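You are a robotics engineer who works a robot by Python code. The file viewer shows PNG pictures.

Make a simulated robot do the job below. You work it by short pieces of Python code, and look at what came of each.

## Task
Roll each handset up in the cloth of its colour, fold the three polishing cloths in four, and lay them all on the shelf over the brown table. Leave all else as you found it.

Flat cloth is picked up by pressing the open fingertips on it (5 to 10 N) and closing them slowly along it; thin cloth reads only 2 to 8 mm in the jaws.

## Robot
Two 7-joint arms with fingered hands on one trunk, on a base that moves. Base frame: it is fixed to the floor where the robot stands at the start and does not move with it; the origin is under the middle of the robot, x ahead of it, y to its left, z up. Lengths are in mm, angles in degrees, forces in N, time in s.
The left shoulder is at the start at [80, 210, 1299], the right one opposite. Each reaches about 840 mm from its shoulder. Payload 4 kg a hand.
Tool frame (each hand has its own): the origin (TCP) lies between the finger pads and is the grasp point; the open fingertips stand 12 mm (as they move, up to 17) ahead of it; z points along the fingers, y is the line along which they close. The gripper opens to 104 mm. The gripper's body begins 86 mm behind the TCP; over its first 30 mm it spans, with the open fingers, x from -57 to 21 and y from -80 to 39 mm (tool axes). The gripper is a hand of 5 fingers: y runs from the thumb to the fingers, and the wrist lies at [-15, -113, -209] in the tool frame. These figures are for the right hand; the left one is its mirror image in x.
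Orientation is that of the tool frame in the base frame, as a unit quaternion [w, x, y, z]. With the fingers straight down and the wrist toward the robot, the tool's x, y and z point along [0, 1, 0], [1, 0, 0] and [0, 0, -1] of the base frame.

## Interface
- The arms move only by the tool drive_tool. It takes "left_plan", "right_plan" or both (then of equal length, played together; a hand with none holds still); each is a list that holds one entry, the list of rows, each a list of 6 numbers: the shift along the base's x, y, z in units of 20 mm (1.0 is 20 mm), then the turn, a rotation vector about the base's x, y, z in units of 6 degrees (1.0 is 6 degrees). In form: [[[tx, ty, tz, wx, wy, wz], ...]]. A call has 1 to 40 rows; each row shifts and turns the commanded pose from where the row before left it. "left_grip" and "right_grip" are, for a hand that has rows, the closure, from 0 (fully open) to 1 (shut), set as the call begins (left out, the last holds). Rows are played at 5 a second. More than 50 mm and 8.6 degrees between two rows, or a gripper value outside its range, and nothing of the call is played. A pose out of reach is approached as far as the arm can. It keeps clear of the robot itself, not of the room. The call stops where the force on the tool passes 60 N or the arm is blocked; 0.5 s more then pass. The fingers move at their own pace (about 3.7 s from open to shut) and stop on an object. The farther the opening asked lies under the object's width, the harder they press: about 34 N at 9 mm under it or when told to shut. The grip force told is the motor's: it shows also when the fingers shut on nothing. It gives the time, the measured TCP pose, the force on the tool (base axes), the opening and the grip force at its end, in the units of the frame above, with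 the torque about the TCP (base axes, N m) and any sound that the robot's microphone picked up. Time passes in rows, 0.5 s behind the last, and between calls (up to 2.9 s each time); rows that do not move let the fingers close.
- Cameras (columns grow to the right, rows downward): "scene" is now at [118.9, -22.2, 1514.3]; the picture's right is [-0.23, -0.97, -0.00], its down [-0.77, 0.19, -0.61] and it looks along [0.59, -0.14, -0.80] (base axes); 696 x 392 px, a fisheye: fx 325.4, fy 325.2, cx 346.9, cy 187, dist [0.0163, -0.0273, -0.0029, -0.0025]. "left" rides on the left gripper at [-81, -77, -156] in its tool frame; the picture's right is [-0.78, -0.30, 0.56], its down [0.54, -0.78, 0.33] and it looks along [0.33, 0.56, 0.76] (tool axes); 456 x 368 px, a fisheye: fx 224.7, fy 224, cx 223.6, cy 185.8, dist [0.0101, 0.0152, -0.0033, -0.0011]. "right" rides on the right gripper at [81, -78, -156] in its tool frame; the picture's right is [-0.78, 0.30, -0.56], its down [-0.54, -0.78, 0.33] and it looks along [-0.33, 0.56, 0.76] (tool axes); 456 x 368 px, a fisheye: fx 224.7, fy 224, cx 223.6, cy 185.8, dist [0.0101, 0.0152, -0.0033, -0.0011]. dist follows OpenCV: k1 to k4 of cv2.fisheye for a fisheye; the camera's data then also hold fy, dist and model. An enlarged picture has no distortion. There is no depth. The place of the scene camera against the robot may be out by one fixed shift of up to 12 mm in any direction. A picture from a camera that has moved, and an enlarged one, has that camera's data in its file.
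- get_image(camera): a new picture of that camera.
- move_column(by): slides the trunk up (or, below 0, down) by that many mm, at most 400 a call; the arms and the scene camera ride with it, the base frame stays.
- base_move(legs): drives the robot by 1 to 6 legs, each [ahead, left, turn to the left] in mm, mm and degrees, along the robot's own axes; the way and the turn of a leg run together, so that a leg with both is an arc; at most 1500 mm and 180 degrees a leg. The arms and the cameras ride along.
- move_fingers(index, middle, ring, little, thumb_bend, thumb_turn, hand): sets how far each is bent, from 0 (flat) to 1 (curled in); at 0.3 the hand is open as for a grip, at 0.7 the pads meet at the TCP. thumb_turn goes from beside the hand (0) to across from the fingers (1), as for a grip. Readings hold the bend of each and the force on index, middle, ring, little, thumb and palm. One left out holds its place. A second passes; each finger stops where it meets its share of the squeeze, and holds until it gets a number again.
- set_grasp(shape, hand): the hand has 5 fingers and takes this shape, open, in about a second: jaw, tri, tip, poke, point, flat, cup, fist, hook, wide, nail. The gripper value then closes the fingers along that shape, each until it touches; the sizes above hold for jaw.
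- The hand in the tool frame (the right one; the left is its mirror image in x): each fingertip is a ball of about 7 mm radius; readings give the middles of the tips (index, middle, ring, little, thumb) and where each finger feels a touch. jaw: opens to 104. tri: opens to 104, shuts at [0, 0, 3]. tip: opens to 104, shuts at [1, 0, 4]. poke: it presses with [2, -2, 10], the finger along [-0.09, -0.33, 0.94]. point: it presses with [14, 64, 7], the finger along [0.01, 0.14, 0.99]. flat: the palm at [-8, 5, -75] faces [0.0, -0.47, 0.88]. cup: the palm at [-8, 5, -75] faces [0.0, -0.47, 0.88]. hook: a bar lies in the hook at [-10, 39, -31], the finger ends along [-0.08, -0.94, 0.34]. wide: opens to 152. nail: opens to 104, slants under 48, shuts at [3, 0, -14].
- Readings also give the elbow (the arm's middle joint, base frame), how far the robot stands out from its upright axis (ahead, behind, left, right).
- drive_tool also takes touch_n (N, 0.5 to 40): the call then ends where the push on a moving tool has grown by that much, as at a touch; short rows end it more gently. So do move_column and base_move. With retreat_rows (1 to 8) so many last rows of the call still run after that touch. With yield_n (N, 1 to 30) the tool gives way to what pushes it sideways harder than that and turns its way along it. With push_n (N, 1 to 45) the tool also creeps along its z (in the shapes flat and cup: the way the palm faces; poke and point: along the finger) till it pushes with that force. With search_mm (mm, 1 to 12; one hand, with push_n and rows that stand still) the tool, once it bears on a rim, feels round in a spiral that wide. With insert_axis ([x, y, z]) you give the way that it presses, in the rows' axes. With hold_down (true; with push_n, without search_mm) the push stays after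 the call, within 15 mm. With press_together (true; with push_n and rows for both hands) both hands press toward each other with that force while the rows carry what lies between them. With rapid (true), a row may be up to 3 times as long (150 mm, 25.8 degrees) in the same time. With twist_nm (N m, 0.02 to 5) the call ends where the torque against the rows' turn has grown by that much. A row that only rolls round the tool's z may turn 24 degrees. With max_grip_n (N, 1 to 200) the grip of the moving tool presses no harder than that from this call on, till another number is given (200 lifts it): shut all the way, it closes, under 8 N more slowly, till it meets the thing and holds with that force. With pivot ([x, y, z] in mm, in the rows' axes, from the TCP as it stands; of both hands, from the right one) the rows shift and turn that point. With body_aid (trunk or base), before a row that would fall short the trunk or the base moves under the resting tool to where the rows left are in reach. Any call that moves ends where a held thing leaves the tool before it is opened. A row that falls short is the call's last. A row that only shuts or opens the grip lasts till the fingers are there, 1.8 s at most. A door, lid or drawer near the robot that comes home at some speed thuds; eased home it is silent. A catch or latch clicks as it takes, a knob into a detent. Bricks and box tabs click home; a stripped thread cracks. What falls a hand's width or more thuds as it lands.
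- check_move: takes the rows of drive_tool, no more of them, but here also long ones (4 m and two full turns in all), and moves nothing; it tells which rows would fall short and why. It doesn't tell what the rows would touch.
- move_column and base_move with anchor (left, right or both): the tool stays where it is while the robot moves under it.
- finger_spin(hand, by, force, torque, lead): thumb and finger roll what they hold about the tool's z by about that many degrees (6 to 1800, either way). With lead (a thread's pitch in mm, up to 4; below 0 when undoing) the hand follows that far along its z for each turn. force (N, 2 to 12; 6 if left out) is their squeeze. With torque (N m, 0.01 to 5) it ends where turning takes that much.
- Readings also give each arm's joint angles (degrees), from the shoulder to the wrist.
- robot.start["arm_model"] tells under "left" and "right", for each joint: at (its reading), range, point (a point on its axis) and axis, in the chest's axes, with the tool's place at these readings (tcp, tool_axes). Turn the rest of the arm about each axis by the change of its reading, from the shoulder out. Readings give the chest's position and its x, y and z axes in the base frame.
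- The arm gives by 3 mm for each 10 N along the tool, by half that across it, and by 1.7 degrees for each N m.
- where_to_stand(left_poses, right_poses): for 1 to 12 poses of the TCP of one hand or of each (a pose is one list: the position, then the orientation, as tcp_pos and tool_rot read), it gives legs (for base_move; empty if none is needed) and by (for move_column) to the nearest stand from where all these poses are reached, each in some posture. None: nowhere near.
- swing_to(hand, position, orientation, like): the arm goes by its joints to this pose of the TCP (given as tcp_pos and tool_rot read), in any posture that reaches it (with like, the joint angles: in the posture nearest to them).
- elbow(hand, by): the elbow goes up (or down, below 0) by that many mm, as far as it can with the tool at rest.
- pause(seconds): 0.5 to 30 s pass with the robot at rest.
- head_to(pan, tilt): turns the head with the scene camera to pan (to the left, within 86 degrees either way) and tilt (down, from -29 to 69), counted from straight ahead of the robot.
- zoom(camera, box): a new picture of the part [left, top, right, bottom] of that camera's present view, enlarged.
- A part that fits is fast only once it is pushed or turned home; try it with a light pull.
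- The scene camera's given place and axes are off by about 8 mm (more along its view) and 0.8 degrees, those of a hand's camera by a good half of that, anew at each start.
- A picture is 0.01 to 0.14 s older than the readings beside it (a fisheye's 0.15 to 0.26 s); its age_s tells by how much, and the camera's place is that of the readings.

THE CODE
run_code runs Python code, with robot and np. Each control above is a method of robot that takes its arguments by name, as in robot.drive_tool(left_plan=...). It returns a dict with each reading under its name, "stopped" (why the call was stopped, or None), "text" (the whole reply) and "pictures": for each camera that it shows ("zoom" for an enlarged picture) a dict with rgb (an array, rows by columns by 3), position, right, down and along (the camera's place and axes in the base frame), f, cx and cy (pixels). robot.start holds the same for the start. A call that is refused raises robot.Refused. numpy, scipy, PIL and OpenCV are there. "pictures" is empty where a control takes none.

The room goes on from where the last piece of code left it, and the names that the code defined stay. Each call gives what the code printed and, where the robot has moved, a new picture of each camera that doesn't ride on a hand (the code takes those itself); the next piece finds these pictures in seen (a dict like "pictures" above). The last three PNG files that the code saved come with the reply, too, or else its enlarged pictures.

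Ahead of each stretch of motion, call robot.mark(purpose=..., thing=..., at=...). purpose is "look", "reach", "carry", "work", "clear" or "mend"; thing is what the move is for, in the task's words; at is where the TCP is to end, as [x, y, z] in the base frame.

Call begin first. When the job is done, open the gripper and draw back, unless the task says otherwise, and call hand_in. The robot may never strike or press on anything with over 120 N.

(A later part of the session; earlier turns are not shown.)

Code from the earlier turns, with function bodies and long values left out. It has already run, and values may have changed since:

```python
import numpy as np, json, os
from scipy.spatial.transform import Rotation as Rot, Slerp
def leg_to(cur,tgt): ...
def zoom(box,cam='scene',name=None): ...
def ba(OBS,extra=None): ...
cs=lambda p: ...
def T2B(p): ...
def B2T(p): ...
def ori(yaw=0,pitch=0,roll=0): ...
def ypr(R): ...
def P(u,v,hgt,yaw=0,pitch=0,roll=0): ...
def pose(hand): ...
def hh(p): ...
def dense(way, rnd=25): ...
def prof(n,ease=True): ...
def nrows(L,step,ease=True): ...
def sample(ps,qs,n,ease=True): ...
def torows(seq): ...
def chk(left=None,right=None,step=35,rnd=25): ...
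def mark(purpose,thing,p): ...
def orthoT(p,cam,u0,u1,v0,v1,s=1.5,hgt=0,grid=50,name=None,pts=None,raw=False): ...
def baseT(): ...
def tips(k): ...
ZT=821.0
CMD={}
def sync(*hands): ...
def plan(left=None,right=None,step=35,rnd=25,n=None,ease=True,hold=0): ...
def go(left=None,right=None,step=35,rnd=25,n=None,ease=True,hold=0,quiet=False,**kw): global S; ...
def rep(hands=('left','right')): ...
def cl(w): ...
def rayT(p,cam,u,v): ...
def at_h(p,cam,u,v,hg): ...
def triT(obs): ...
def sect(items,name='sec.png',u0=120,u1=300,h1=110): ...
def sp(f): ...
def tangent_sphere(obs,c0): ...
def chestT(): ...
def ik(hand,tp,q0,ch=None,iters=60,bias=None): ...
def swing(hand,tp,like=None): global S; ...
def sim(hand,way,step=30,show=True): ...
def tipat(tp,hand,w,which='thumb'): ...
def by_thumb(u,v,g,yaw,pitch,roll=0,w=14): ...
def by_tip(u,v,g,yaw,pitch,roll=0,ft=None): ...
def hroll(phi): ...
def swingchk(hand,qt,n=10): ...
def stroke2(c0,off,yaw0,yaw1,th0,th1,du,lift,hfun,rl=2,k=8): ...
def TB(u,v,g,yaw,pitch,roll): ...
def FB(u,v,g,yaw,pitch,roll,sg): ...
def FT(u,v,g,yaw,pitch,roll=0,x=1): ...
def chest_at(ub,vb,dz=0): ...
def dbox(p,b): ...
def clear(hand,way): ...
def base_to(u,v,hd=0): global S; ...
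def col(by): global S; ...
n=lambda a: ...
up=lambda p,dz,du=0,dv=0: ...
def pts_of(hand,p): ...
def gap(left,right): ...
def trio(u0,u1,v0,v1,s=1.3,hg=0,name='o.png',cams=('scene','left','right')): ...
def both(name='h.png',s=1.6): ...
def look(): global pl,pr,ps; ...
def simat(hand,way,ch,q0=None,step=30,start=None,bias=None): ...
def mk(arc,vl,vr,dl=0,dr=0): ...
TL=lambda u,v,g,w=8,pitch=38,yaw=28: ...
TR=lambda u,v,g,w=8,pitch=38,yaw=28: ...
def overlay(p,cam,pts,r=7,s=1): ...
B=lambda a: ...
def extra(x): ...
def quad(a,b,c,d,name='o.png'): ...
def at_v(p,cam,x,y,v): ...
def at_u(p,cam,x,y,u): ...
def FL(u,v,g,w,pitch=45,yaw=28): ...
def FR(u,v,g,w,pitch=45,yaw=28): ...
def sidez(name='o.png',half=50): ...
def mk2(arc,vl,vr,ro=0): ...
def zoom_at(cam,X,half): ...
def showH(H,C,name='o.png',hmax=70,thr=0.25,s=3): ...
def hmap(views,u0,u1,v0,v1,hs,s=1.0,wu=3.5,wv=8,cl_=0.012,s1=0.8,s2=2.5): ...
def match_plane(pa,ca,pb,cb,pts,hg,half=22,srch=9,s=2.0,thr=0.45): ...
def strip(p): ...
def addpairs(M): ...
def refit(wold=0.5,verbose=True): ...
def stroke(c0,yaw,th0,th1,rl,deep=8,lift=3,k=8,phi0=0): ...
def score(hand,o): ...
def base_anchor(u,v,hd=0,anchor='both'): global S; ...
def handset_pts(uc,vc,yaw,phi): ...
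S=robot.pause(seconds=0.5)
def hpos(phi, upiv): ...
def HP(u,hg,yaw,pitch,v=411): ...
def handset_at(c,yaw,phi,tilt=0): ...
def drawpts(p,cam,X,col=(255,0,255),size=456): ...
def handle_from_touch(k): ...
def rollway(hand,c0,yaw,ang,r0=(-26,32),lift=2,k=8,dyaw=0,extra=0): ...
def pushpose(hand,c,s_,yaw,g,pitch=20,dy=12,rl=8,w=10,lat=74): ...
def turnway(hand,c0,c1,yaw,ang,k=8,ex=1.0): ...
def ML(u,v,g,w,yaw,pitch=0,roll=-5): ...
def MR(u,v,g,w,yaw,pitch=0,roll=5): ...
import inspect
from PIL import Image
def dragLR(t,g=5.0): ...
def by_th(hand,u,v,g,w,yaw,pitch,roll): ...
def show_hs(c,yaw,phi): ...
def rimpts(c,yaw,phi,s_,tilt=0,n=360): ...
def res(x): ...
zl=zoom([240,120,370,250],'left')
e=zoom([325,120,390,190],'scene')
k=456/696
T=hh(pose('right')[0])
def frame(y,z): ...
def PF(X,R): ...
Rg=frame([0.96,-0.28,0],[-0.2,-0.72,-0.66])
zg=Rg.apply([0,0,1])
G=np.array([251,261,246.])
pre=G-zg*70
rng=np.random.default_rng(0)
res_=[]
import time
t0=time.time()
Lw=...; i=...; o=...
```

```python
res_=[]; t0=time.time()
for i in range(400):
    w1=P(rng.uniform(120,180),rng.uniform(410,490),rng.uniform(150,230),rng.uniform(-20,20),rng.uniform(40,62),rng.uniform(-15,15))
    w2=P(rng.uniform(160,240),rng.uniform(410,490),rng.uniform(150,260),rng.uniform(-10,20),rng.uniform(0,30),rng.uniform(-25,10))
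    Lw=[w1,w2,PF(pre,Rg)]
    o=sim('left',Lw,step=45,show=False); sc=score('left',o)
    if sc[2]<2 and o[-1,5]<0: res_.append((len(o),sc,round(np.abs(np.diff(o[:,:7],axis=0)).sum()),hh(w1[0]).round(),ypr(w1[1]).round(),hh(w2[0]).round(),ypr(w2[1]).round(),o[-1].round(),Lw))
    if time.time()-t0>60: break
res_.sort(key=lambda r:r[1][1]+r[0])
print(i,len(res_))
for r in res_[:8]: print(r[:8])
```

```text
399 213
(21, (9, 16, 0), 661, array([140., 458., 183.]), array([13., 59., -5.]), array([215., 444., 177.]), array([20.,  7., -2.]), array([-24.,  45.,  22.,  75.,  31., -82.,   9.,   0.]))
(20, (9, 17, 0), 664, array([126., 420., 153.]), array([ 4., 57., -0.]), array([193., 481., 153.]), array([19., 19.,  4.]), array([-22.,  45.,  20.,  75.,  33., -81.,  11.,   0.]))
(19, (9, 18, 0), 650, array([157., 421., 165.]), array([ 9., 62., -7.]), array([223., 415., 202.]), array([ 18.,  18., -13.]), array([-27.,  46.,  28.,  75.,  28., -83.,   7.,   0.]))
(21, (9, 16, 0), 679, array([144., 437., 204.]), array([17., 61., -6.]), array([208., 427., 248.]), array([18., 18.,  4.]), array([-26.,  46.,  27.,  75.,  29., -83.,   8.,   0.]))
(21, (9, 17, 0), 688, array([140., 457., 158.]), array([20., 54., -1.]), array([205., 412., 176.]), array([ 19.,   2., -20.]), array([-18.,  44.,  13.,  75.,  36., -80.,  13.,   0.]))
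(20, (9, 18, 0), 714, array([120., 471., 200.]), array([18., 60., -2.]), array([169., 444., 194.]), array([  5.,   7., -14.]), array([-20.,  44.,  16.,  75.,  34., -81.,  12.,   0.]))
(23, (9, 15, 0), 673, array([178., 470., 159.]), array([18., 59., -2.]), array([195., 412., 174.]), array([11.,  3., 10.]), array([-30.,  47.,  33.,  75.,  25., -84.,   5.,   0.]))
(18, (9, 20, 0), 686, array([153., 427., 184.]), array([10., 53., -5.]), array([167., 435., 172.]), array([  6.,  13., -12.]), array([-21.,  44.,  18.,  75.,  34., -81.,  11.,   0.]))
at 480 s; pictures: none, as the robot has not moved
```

```python
Rq=P(195,255,450,5,70,5); sh=np.array([-55,40,-15.])
G2=G+sh; pre2=G2-zg*75
Lw=[P(140,455,190,10,58,-5),P(190,440,200,16,10,-10),PF(pre2,Rg)]
o=sim('left',Lw+[PF(G2,Rg)]); print(score('left',o)); clear('left',Lw+[PF(G2,Rg)]); gap(Lw,[Rq]); sim('right',[Rq])
r=chk(left=Lw,right=[Rq])
```

```text
end [-29.  28.  21.  88.  35. -76.  11.   0.] min [ -98.  -47.    1.   88. -124.  -88.   11.    0.] max [-22.  33.  51. 112.  36. -19. 160.   0.] elbow [-134.4  517.6  219.6]
(9, 12, 0)
left clear (shelf, table): {'wrist': (151, 173), 'cam': (188, 189), 'neck': (127, 176), 'back': (66, 204), 'fing': (62, 216)}
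hand gap min 78 at 21 end 146
end [ 48.   9. -62. 129. -15. -28.  21.   0.] min [ 47.   9. -62. 119. -15. -28.  21.   0.] max [ 48.  26. -55. 129.  -5. -27.  28.   0.] elbow [-226.4  122.4  196.6]
every row is in reach
left fingertips at the last pose, as now bent (base frame): [[832.0, -149.0, 1104.0], [842.0, -152.0, 1091.0], [855.0, -158.0, 1082.0], [872.0, -165.0, 1078.0], [857.0, -91.0, 1100.0]]
right fingertips at the last pose, as now bent (base frame): [[756.0, -107.0, 1279.0], [739.0, -107.0, 1277.0], [722.0, -107.0, 1276.0], [706.0, -98.0, 1281.0], [750.0, -101.0, 1269.0]]
at 480 s; pictures: scene
```

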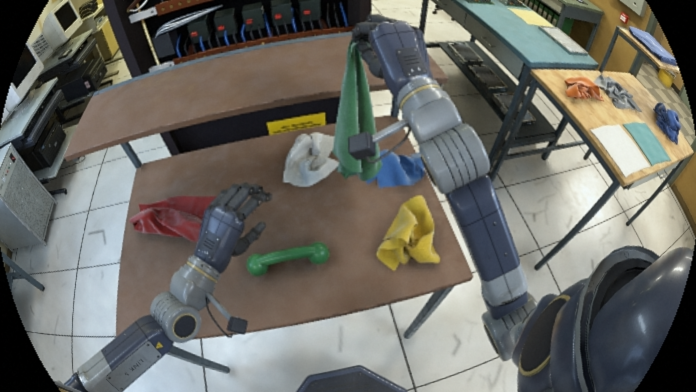

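```python
mark('reach','green cloth',PF(G2,Rg))
go(left=Lw,right=[Rq],step=30,left_grip=1-48/104)
look(); both(); e=zoom([270,90,400,220],'scene'); zl=zoom([170,130,330,290],'left')
Image.fromarray(np.hstack([np.array(Image.fromarray(zl['rgb']).resize((696,696),Image.LANCZOS)),e['rgb']])).save('q.png')
```

```text
L [211.1 355.8 281.1] ypr [-16.    0.4 -48.5] F [ 1.4 -1.4 -1.3] w 47.5 gf 0.0 ff [0.0, 0.0, 0.0, 0.0, 0.0, 0.1] q [-21, 34, 23, 91, 36, -89, 10]
R [196.6 254.7 450.9] ypr [ 4.1 69.8  6. ] F [-0.2 -0.9  1.8] w 6.1 gf 15.7 ff [0.0, 0.0, 0.0, 0.0, 0.0, 0.1] q [46, 10, -60, 129, -15, -29, 22]
at 486 s; pictures: scene, h.png, q.png
```

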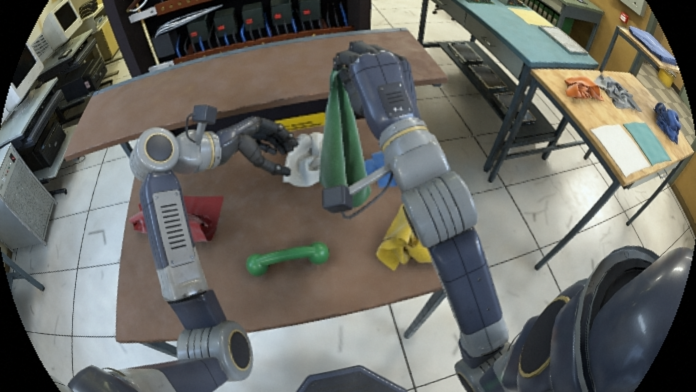

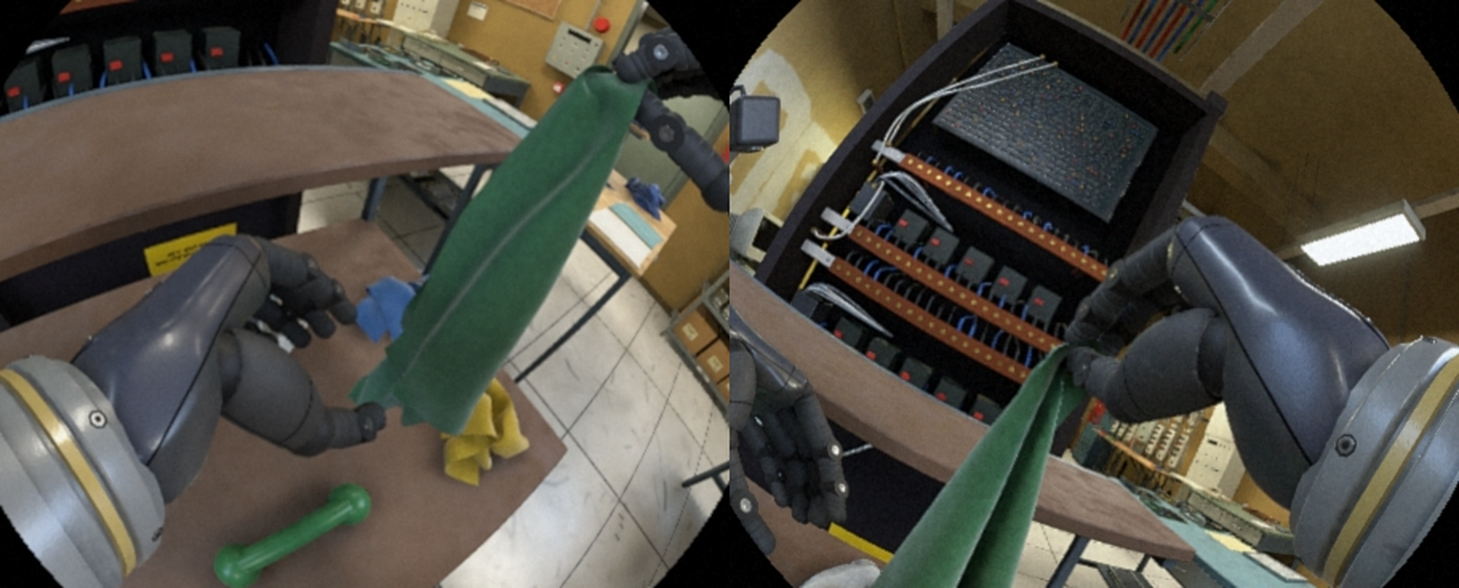

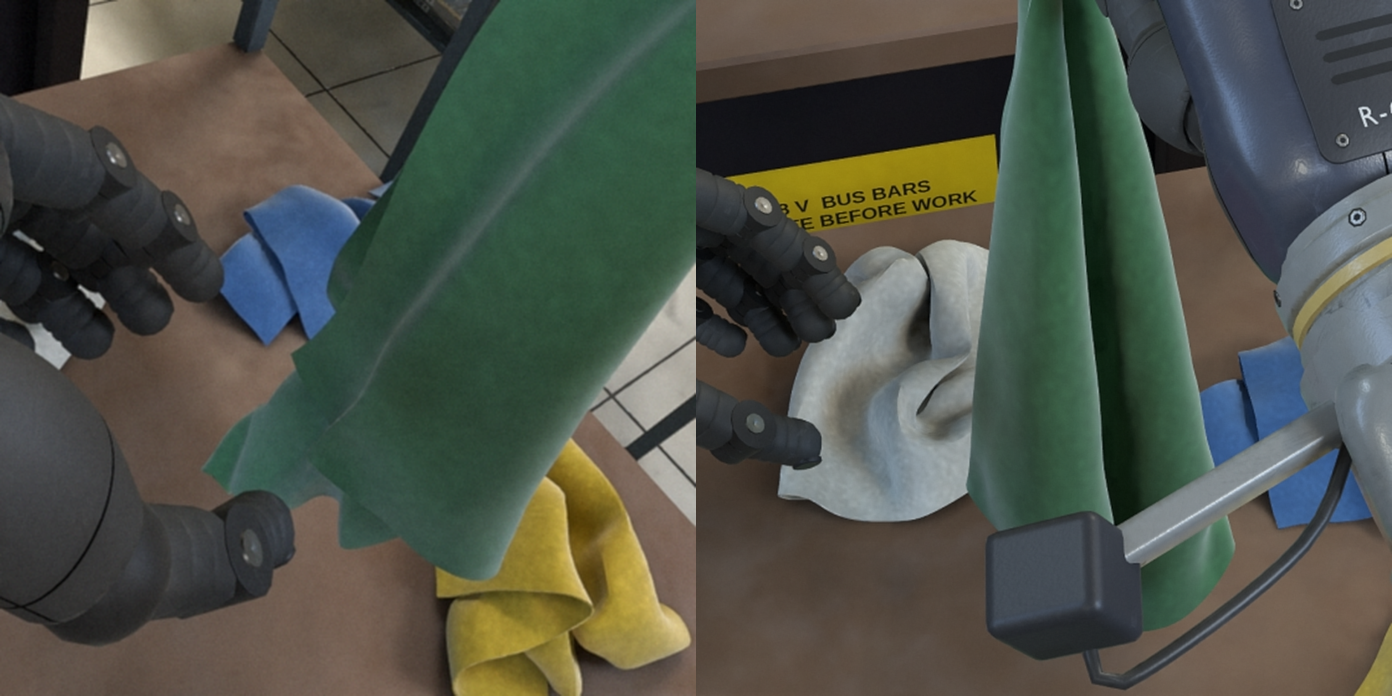

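```python
k=456/696
Xf,er=triT([(zl,'left',305*k,455*k),(e,'scene',967-696,488)]); print(Xf,er)
for hg in (205,215,225): print(at_h(zl,'left',292*k,353*k,hg), np.linalg.norm(at_h(zl,'left',292*k,353*k,hg)-hh(pose('right')[0])))
print(at_h(zl,'left',490*k,580*k,196)); print(np.round(tips('left')))
zl2=zoom([215,195,285,265],'left'); Image.fromarray(zl2['rgb']).resize((800,800),Image.LANCZOS).save('q.png')
```

```text
[204.2 307.5 211.1] [0. 0.]
[238.4 285.  205. ] 251.25269277350804
[234.7 291.3 215. ] 241.74230857608384
[231.  297.7 225. ] 232.50330462107462
[145.1 270.8 196. ]
[[239. 340. 284.]
 [243. 352. 270.]
 [247. 364. 261.]
 [253. 382. 258.]
 [179. 362. 279.]]
at 486 s; pictures: q.png
```

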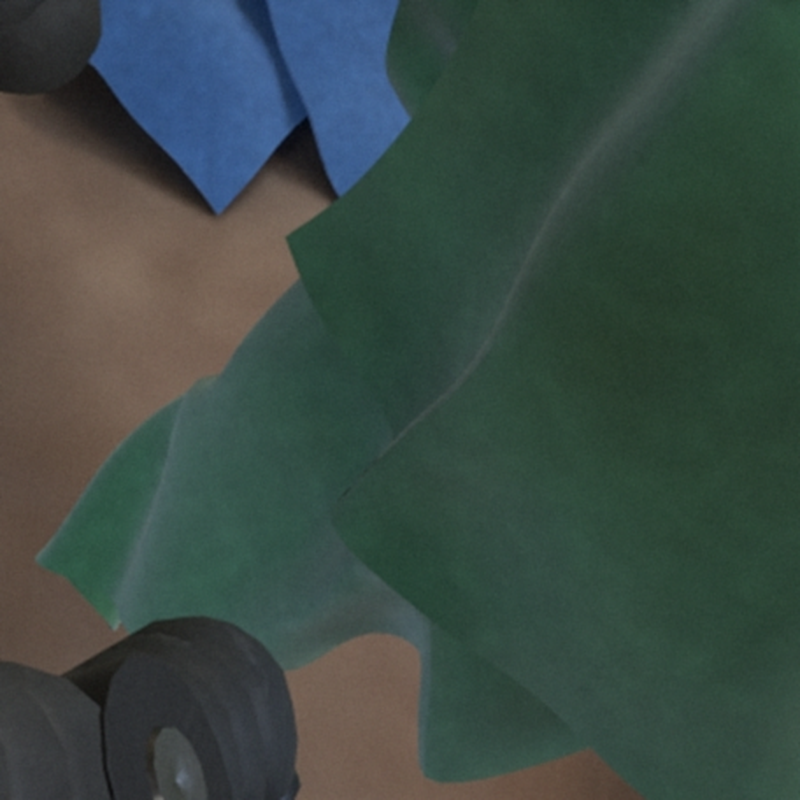

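```python
Rg=frame([1,-0.05,0],[0,-0.85,-0.53]); zg=Rg.apply([0,0,1]); G=np.array([202,287,232.])
Lw=[PF(G-zg*45,Rg),PF(G,Rg)]
sim('left',Lw); gap(Lw,[CMD['right']])
go(left=Lw,step=18,left_grip=1-41/104)
look(); e=zoom([270,120,400,220],'scene'); zl=zoom([170,160,310,290],'left')
Image.fromarray(np.hstack([np.array(Image.fromarray(zl['rgb']).resize((696,696),Image.LANCZOS)),e['rgb']])).save('q.png')
```

```text
end [-37.  19.  24.  93.  32. -57.  26.   0.] min [-37.  19.  23.  90.  32. -89.  10.   0.] max [-21.  34.  26.  97.  36. -57.  26.   0.] elbow [-179.7  527.3  203.4]
hand gap min 94 at 30 end 94
L [202.4 288.2 232.9] ypr [ -0.8   1.2 -57.9] F [ 1.1  1.  -3. ] w 41.0 gf 0.0 ff [0.0, 0.0, 0.0, 0.1, 0.0, 0.1] q [-37, 19, 23, 94, 32, -58, 27]
at 489 s; pictures: scene, q.png
```

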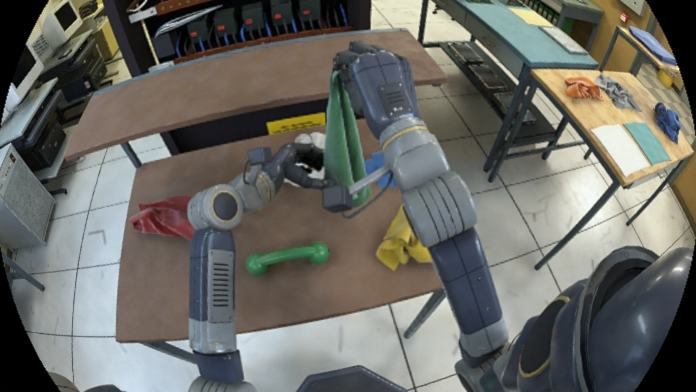

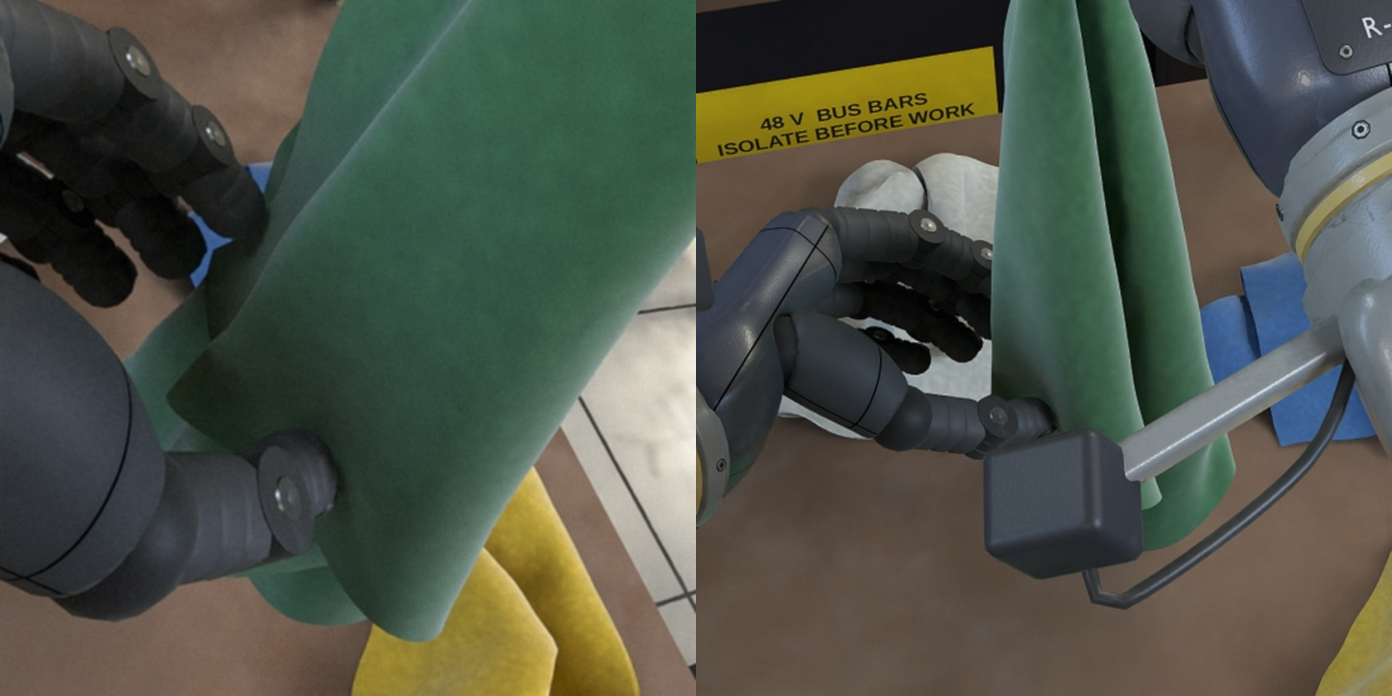

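```python
go(left=[PF(G+[0,-5,0],Rg)],n=3,hold=6,left_grip=1,max_grip_n=14)
look(); e=zoom([270,120,400,220],'scene'); zl=zoom([170,160,310,290],'left')
Image.fromarray(np.hstack([np.array(Image.fromarray(zl['rgb']).resize((696,696),Image.LANCZOS)),e['rgb']])).save('q.png')
```

```text
L [202.  283.1 232.8] ypr [ -0.8   1.2 -57.9] F [ 0.9  0.8 -2. ] w 0.0 gf 14.2 ff [0.0, 0.0, 0.0, 0.0, 0.0, 0.1] q [-37, 19, 23, 94, 32, -57, 28]
at 492 s; pictures: scene, q.png
```

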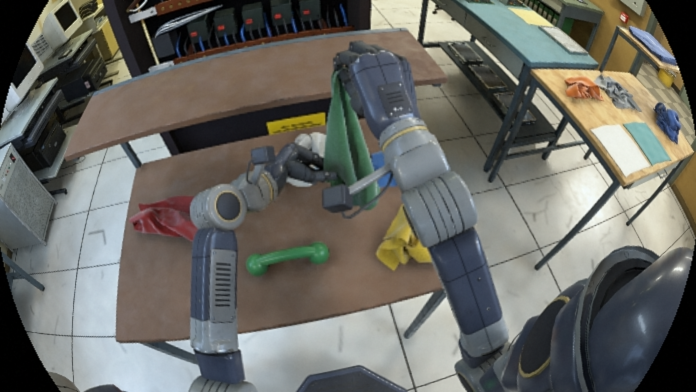

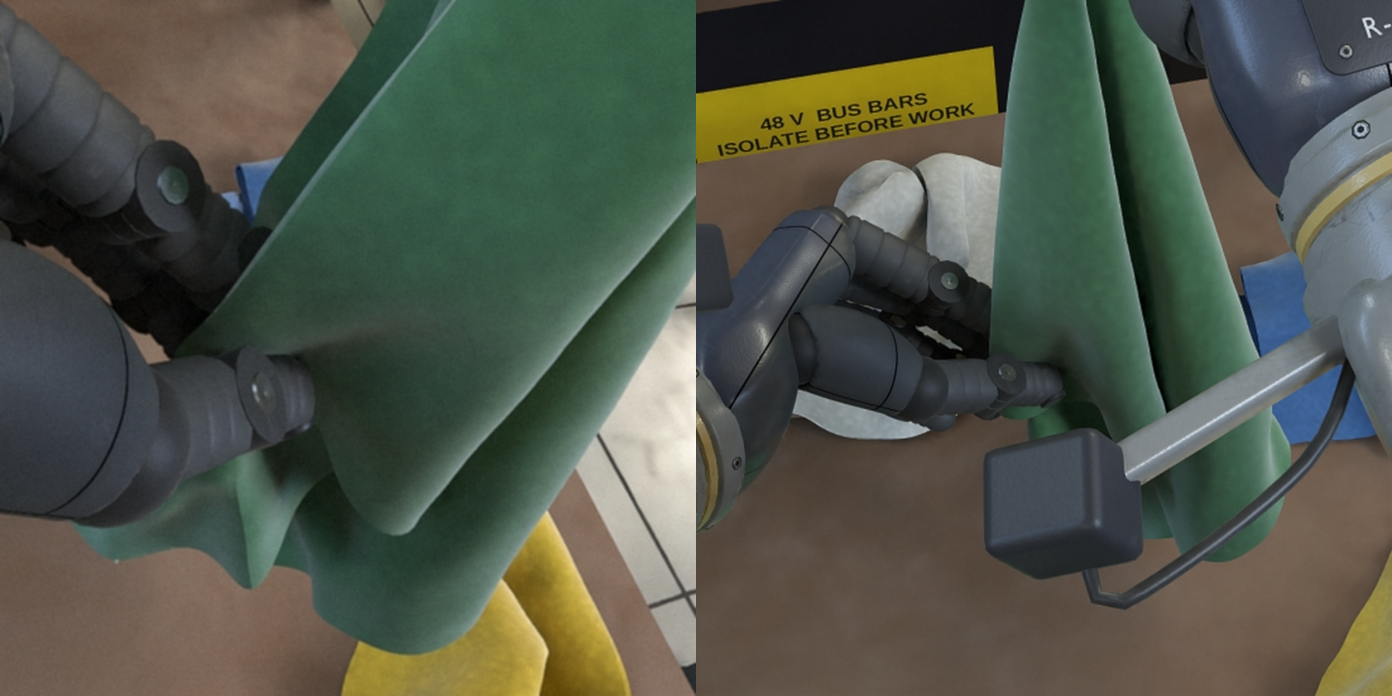

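```python
e=zoom([230,215,350,295],'scene'); Image.fromarray(orthoT(e,'scene',80,220,280,540,s=4,hgt=16,grid=20,raw=True)).save('q.png')
im=orthoT(e,'scene',80,220,280,540,s=4,hgt=16,grid=20); im.save('q.png')
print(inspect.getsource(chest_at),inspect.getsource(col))
```

```text
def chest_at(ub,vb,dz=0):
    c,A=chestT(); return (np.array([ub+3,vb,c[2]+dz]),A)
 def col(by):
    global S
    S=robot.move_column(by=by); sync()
at 494 s; pictures: q.png
```

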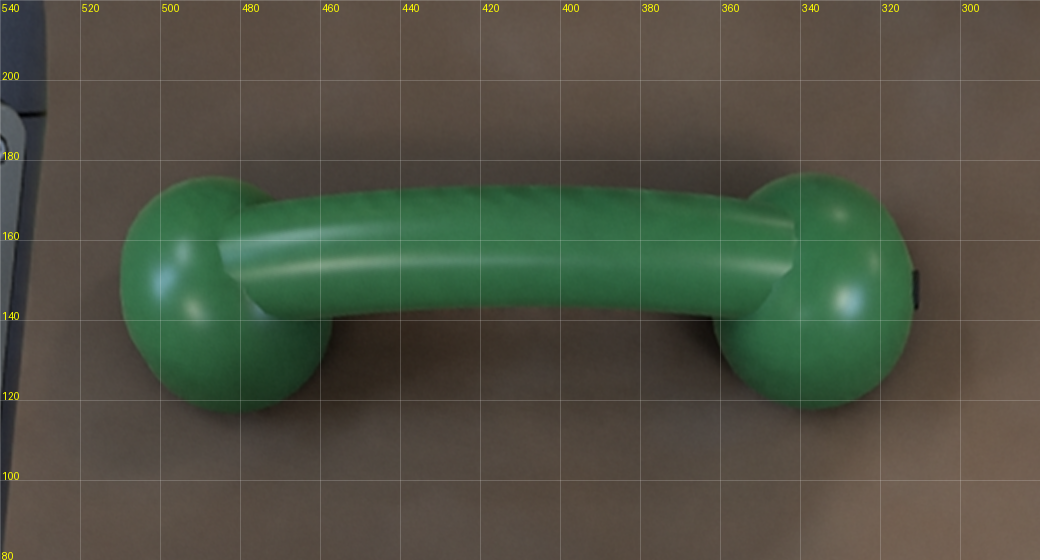

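```python
vc=411; hw=110
def LR(u,hg,pitch,yaw=20,roll=8,hw=hw,vc=vc): return P(u,vc+hw,hg,-yaw,pitch,-roll),P(u,vc-hw,hg,yaw,pitch,roll)
path=[(200,385,35),(150,375,32),(118,310,28),(122,270,25),(170,215,20),(230,105,12),(315,22,5)]
Wl=[P(205,420,280,-10,15,-35)]+[LR(*p)[0] for p in path]; Wr=[P(198,275,420,12,50,6)]+[LR(*p)[1] for p in path]
for ub,dz in ((-320,0),(-320,100),(-380,0),(-420,0),(-420,-80)):
    ch=chest_at(ub,390,dz)
    a=simat('left',Wl,ch); b=simat('right',Wr,ch)
    print(ub,dz,score('left',a[2:]),score('right',b[2:]),a[2:].min(0)[:7].round(),a[2:].max(0)[:7].round(),b[2:].min(0)[:7].round(),b[2:].max(0)[:7].round())
gap(Wl,Wr)
```

```text
-320 0 (13, 10, 0) (13, 10, 0) [-34.   3.  22.  51.  19. -92. -37.] [-10.  34.  24. 134.  31. -51.  22.] [ 22.  12. -81.  50.   1. -72.   1.] [ 72.  44. -56. 134.  48. -34.  23.]
-320 100 (18, 13, 0) (17, 13, 0) [-35. -13.  23.  20.  27. -67. -59.] [ -5.  41.  28. 126.  39. -31.   9.] [  1. -13. -32.  19.  25. -61. -40.] [ 24.  42. -21. 126.  61. -18. -13.]
-380 0 (23, 13, 0) (22, 12, 0) [-29.  14.  17.  25.  21. -87. -41.] [ -3.  49.  22. 122.  30. -41.  16.] [  8.  31. -77.  24.  -3. -62. -18.] [ 58.  56. -59. 122.  75. -28.  30.]
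-420 0 (0, 21, 117) (0, 20, 70) [-26.  21.  15.   2.  23. -83. -51.] [  2.  69.  22. 113.  31. -26.  12.] [ -6.  37. -77.   2.  -4. -56. -49.] [ 53.  65. -54. 113.  99. -27.  36.]
-420 -80 (20, 13, 0) (19, 13, 0) [-26.  33.  11.  22.  19. -95. -34.] [ -2.  59.  21. 114.  25. -47.  20.] [  6.  52. -67.  21.   6. -67. -17.] [ 45.  69. -50. 114.  72. -37.  37.]
hand gap min 90 at 0 end 125
at 494 s; pictures: none, as the robot has not moved
```

```python
l,r=LR(190,385,33)
mark('work','green cloth',l)
go(left=[P(205,410,275,-10,15,-38),l],right=[P(196,272,425,12,52,6),r],step=28)
look(); both(); e=zoom([200,60,420,280],'scene'); Image.fromarray(e['rgb']).save('e.png')
```

```text
L [189.9 522.3 385.3] ypr [-20.1  33.   -8.1] F [ 0.5 -0.5 -1.3] w 0.0 gf 13.9 ff [0.1, 0.0, 0.1, 0.0, 0.0, 0.1] q [-9, 32, 24, 123, 30, -93, -19]
R [191.8 300.2 385.8] ypr [20.  32.9  7.8] F [ 0.  -0.9  0.4] w 2.7 gf 16.0 ff [0.0, 0.1, 0.0, 0.0, 0.0, 0.0] q [39, 44, -54, 123, 30, -71, 26]
at 498 s; pictures: scene, h.png, e.png
```

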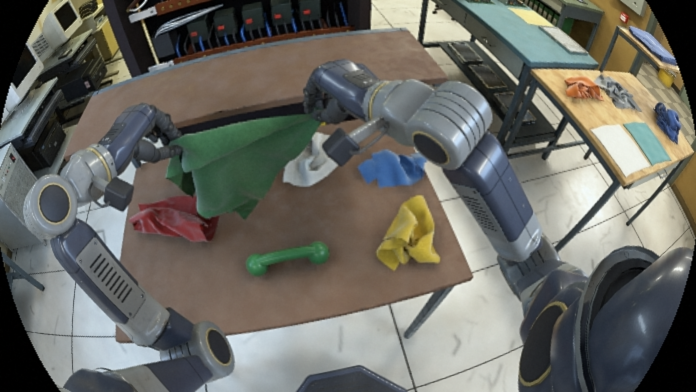

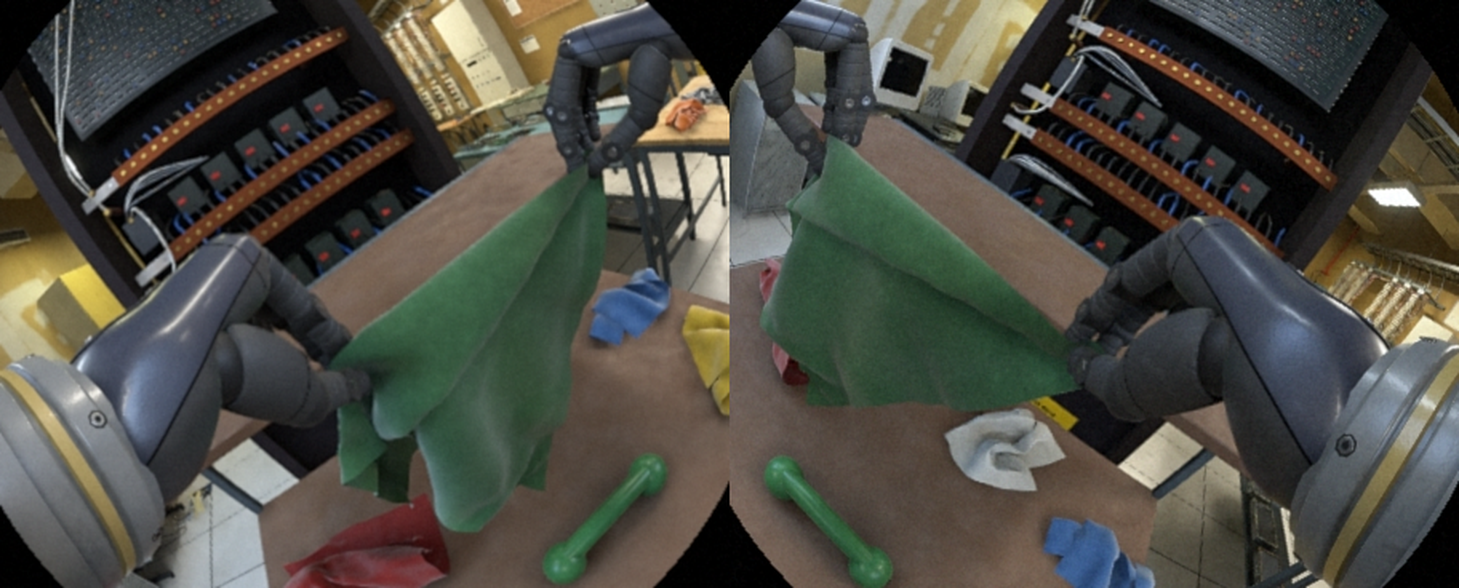

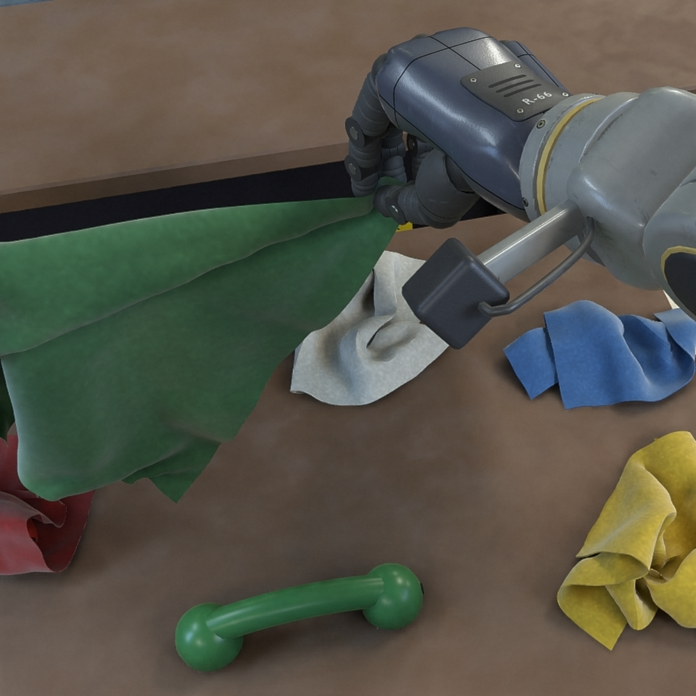

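```python
zl=zoom([170,180,350,360],'left'); zr=zoom([0,60,230,290],'right'); e=zoom([140,100,340,240],'scene')
Image.fromarray(np.hstack([zl['rgb'],zr['rgb']])).resize((1500,750),Image.LANCZOS).save('q.png'); Image.fromarray(e['rgb']).save('e.png')
print(S['left_fingertips'],S['right_fingertips'])
```

```text
[[-2.2, 3.0, 3.6], [10.0, 2.0, 4.7], [26.6, -0.6, 0.3], [41.4, 1.5, -11.9], [2.4, -11.2, 3.9]] [[7.5, 7.6, 4.2], [-11.2, 6.8, 3.3], [-28.4, 3.0, -0.9], [-43.5, 5.9, -11.0], [0.1, -3.0, 1.0]]
at 499 s; pictures: q.png, e.png
```

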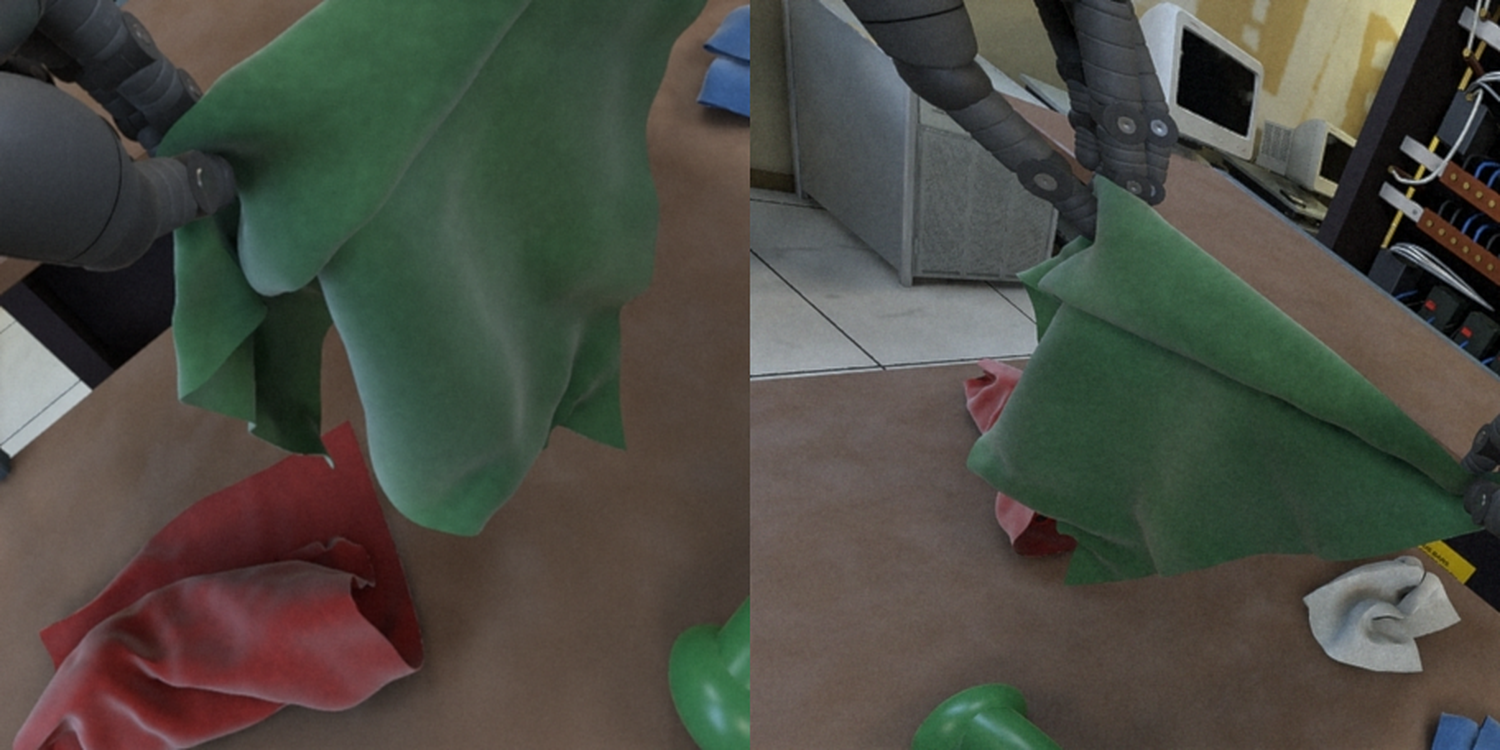

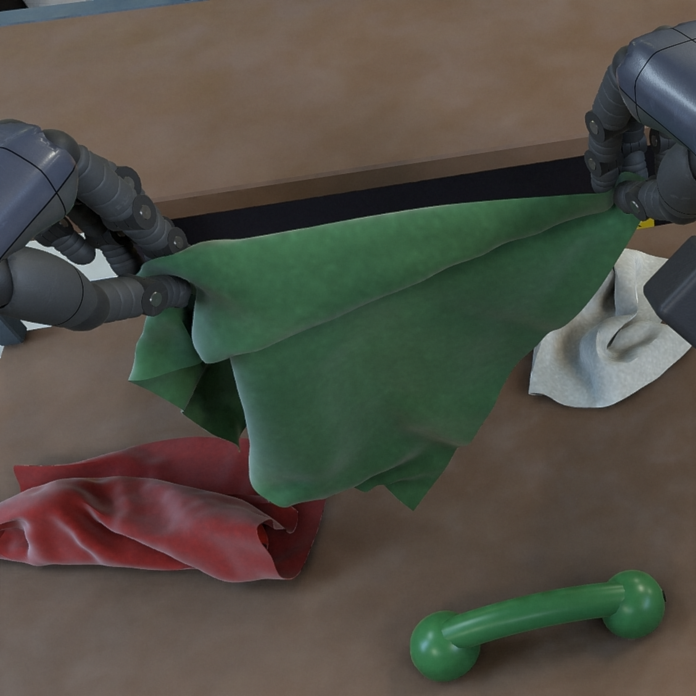

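```python
R1=P(245,320,440,8,62,5); L1=P(240,410,250,-5,8,-42)
mark('mend','green cloth',L1)
sim('right',[R1,P(250,330,370,8,50,5),P(255,440,300,15,40,5)]); clear('right',[R1,P(250,330,370,8,50,5),P(255,440,300,15,40,5)]); clear('left',[L1])
go(left=[P(225,495,310,-12,18,-25),L1],right=[P(225,308,415,14,48,6),R1],step=30)
L2=P(238,500,262,-5,8,-48)
go(left=[L1],n=1,hold=2,left_grip=1-36/104,quiet=True)
L3=P(245,580,165,-5,5,-50)
Rw=[P(250,325,372,8,52,5),P(252,380,335,12,46,5),P(255,440,305,15,40,5)]
gap([L2,L3],Rw)
go(left=[L2,L3],right=Rw,step=18)
look(); both(); e=zoom([180,100,380,260],'scene'); Image.fromarray(e['rgb']).save('e.png')
```

```text
end [  9.  35. -57.  98. -17. -54.  49.   0.] min [  9.  29. -58.  98. -20. -70.  26.   0.] max [ 40.  44. -55. 124.  30. -46.  49.   0.] elbow [-78.6 120.8 242.1]
right clear (shelf, table): {'wrist': (237, 331), 'cam': (238, 350), 'neck': (183, 332), 'back': (96, 331), 'fing': (55, 326)}
left clear (shelf, table): {'wrist': (167, 323), 'cam': (187, 384), 'neck': (131, 303), 'back': (57, 267), 'fing': (44, 251)}
L [239.9 411.3 250.4] ypr [ -4.9   8.1 -41.8] F [ 1.  -0.4 -1.9] w 0.0 gf 14.2 ff [0.0, 0.0, 0.1, 0.0, 0.1, 0.0] q [-22, 27, 28, 96, 31, -77, 5]
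R [246.7 319.7 440.7] ypr [ 7.8 62.1  5.4] F [-1.2  0.2  0.1] w 0.0 gf 15.9 ff [0.1, 0.0, 0.1, 0.0, 0.0, 0.0] q [26, 30, -55, 118, -22, -45, 42]
hand gap min 91 at 0 end 169
L [244.3 581.  165.1] ypr [ -4.9   5.2 -49.7] F [ 1.5  0.7 -1.7] w 35.3 gf 0.0 ff [0.0, 0.0, 0.0, 0.1, 0.1, 0.0] q [3, 30, 36, 72, 45, -89, -23]
R [256.  438.8 306.3] ypr [15.1 39.9  4.9] F [ 0.7 -1.7  3.5] w 0.0 gf 16.0 ff [0.1, 0.0, 0.0, 0.0, 0.0, 0.0] q [9, 36, -57, 99, -16, -55, 48]
at 508 s; pictures: scene, h.png, e.png
```

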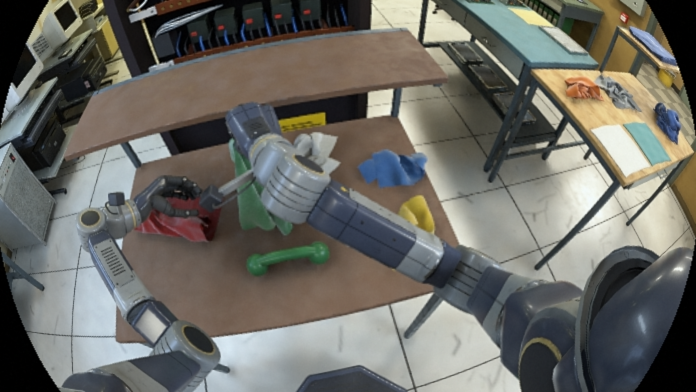

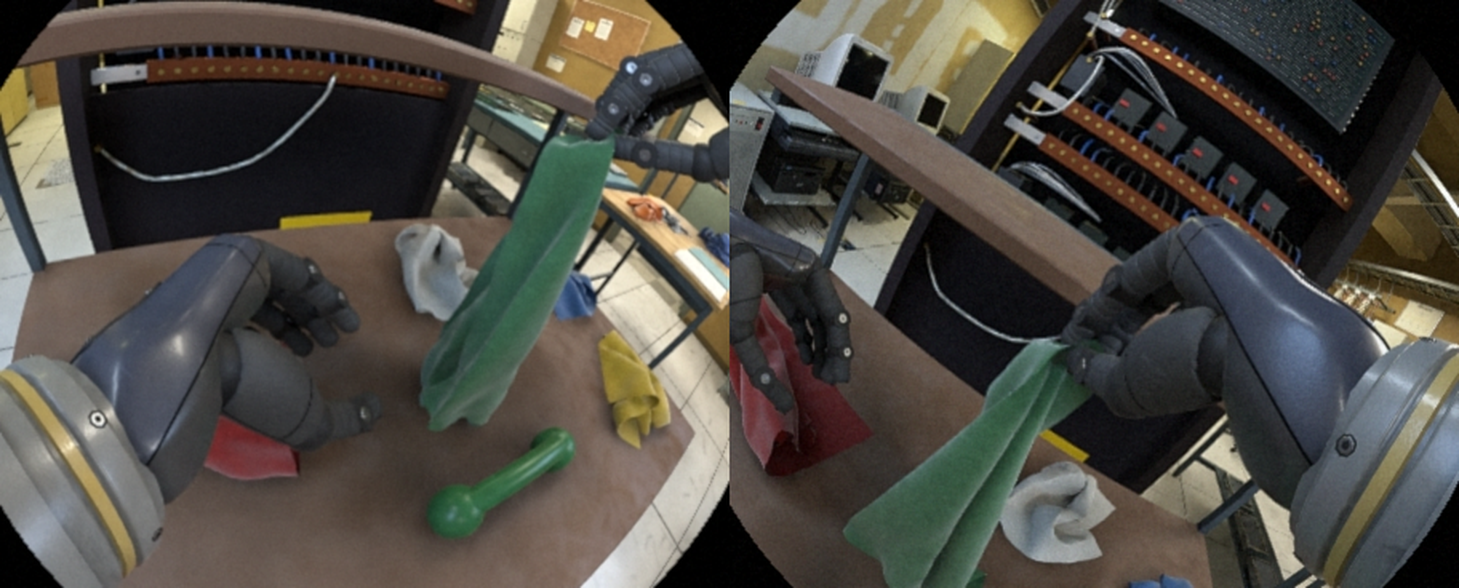

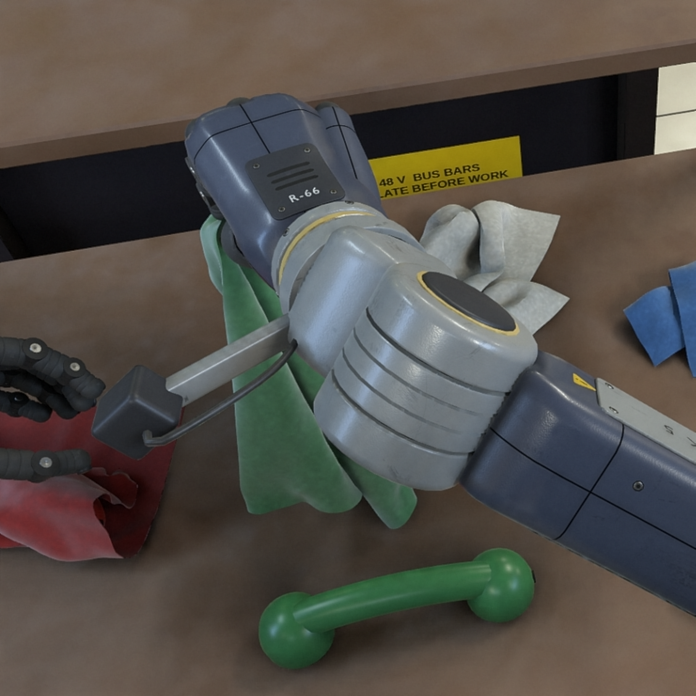

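```python
zl=zoom([235,150,355,280],'left'); zr=zoom([50,228,190,368],'right'); e=zoom([225,190,305,250],'scene')
Image.fromarray(np.hstack([zl['rgb'],zr['rgb']])).resize((1500,750),Image.LANCZOS).save('q.png'); Image.fromarray(e['rgb']).save('e.png')
```

```text
at 508 s; pictures: q.png, e.png
```

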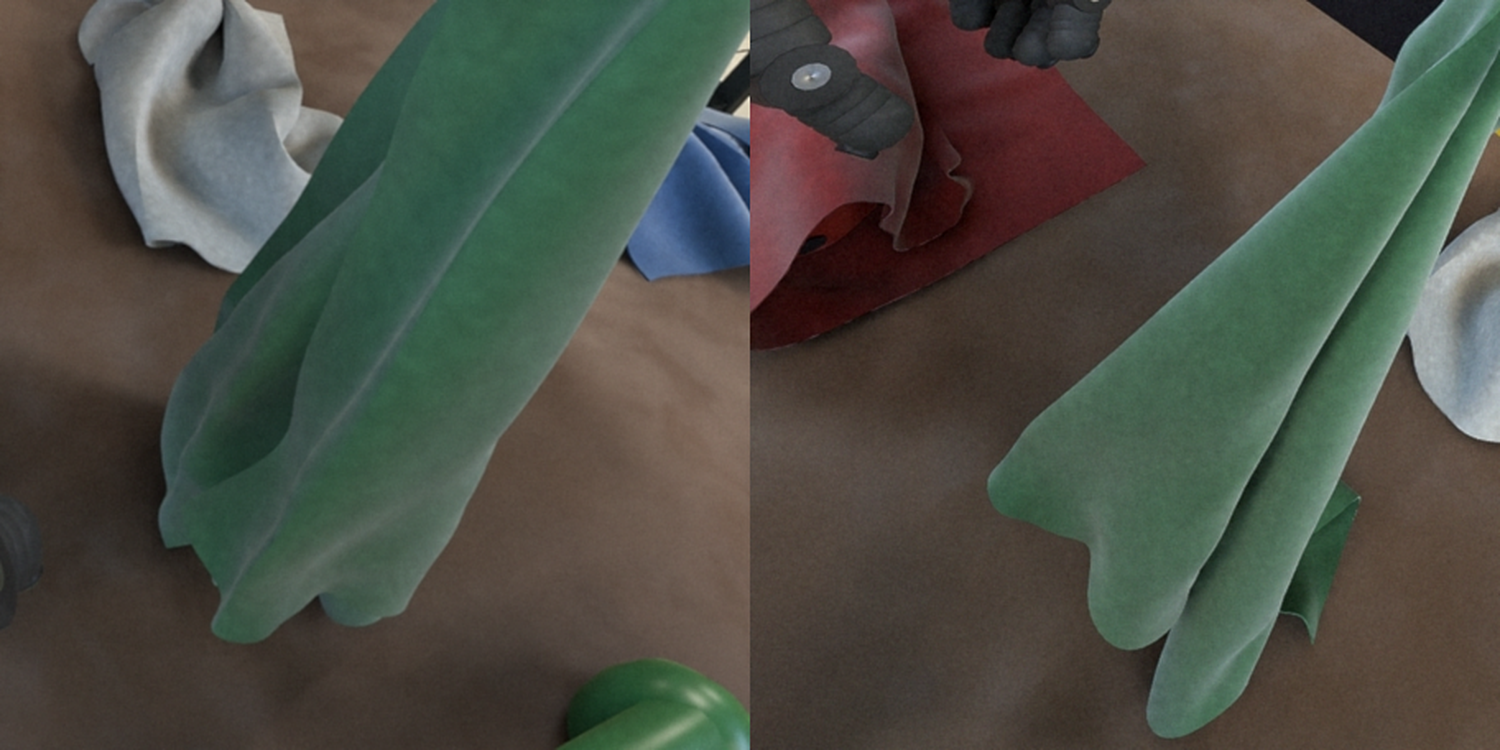

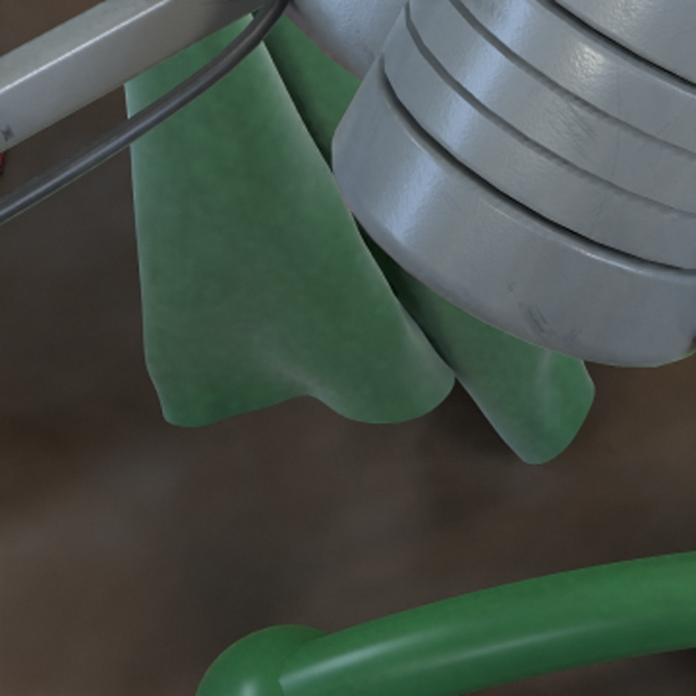

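```python
k=456/750
T=hh(pose('right')[0])
for nm,obs in [('lobe1',[(zl,'left',232*k,638*k),(zr,'right',243*k,492*k),(e,'scene',175,424)]),('notch',[(zl,'left',322*k,592*k),(zr,'right',337*k,541*k),(e,'scene',308,396)]),('lobe2',[(zl,'left',385*k,618*k),(zr,'right',385*k,648*k),(e,'scene',415,418)])]:
    X,er=triT(obs); print(nm,X.round(),er,np.linalg.norm(X-T).round())
for px in [(165,546),(175,490),(195,545),(285,440),(300,380),(380,170)]:
    o,d=rayT(zl,'left',px[0]*k,px[1]*k); print(px,[at_h(zl,'left',px[0]*k,px[1]*k,g).round().tolist() for g in (10,40,70,100)])
z2=zoom([255,205,315,275],'left'); Image.fromarray(z2['rgb']).resize((900,900),Image.LANCZOS).save('q.png')
```

```text
lobe1 [211. 497.  75.] [0.5 1.7 1.4] 243.0
notch [214. 462.  70.] [0.2 1.9 1.8] 241.0
lobe2 [208. 434.  55.] [2.7 2.2 3. ] 256.0
(165, 546) [[260.0, 460.0, 10.0], [250.0, 479.0, 40.0], [240.0, 498.0, 70.0], [230.0, 516.0, 100.0]]
(175, 490) [[277.0, 446.0, 10.0], [265.0, 466.0, 40.0], [253.0, 486.0, 70.0], [242.0, 506.0, 100.0]]
(195, 545) [[257.0, 450.0, 10.0], [247.0, 470.0, 40.0], [237.0, 489.0, 70.0], [227.0, 509.0, 100.0]]
(285, 440) [[282.0, 393.0, 10.0], [270.0, 418.0, 40.0], [257.0, 443.0, 70.0], [245.0, 468.0, 100.0]]
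(300, 380) [[303.0, 369.0, 10.0], [289.0, 397.0, 40.0], [275.0, 424.0, 70.0], [260.0, 452.0, 100.0]]
(380, 170) [[397.0, 248.0, 10.0], [374.0, 287.0, 40.0], [350.0, 326.0, 70.0], [327.0, 365.0, 100.0]]
at 508 s; pictures: q.png
```

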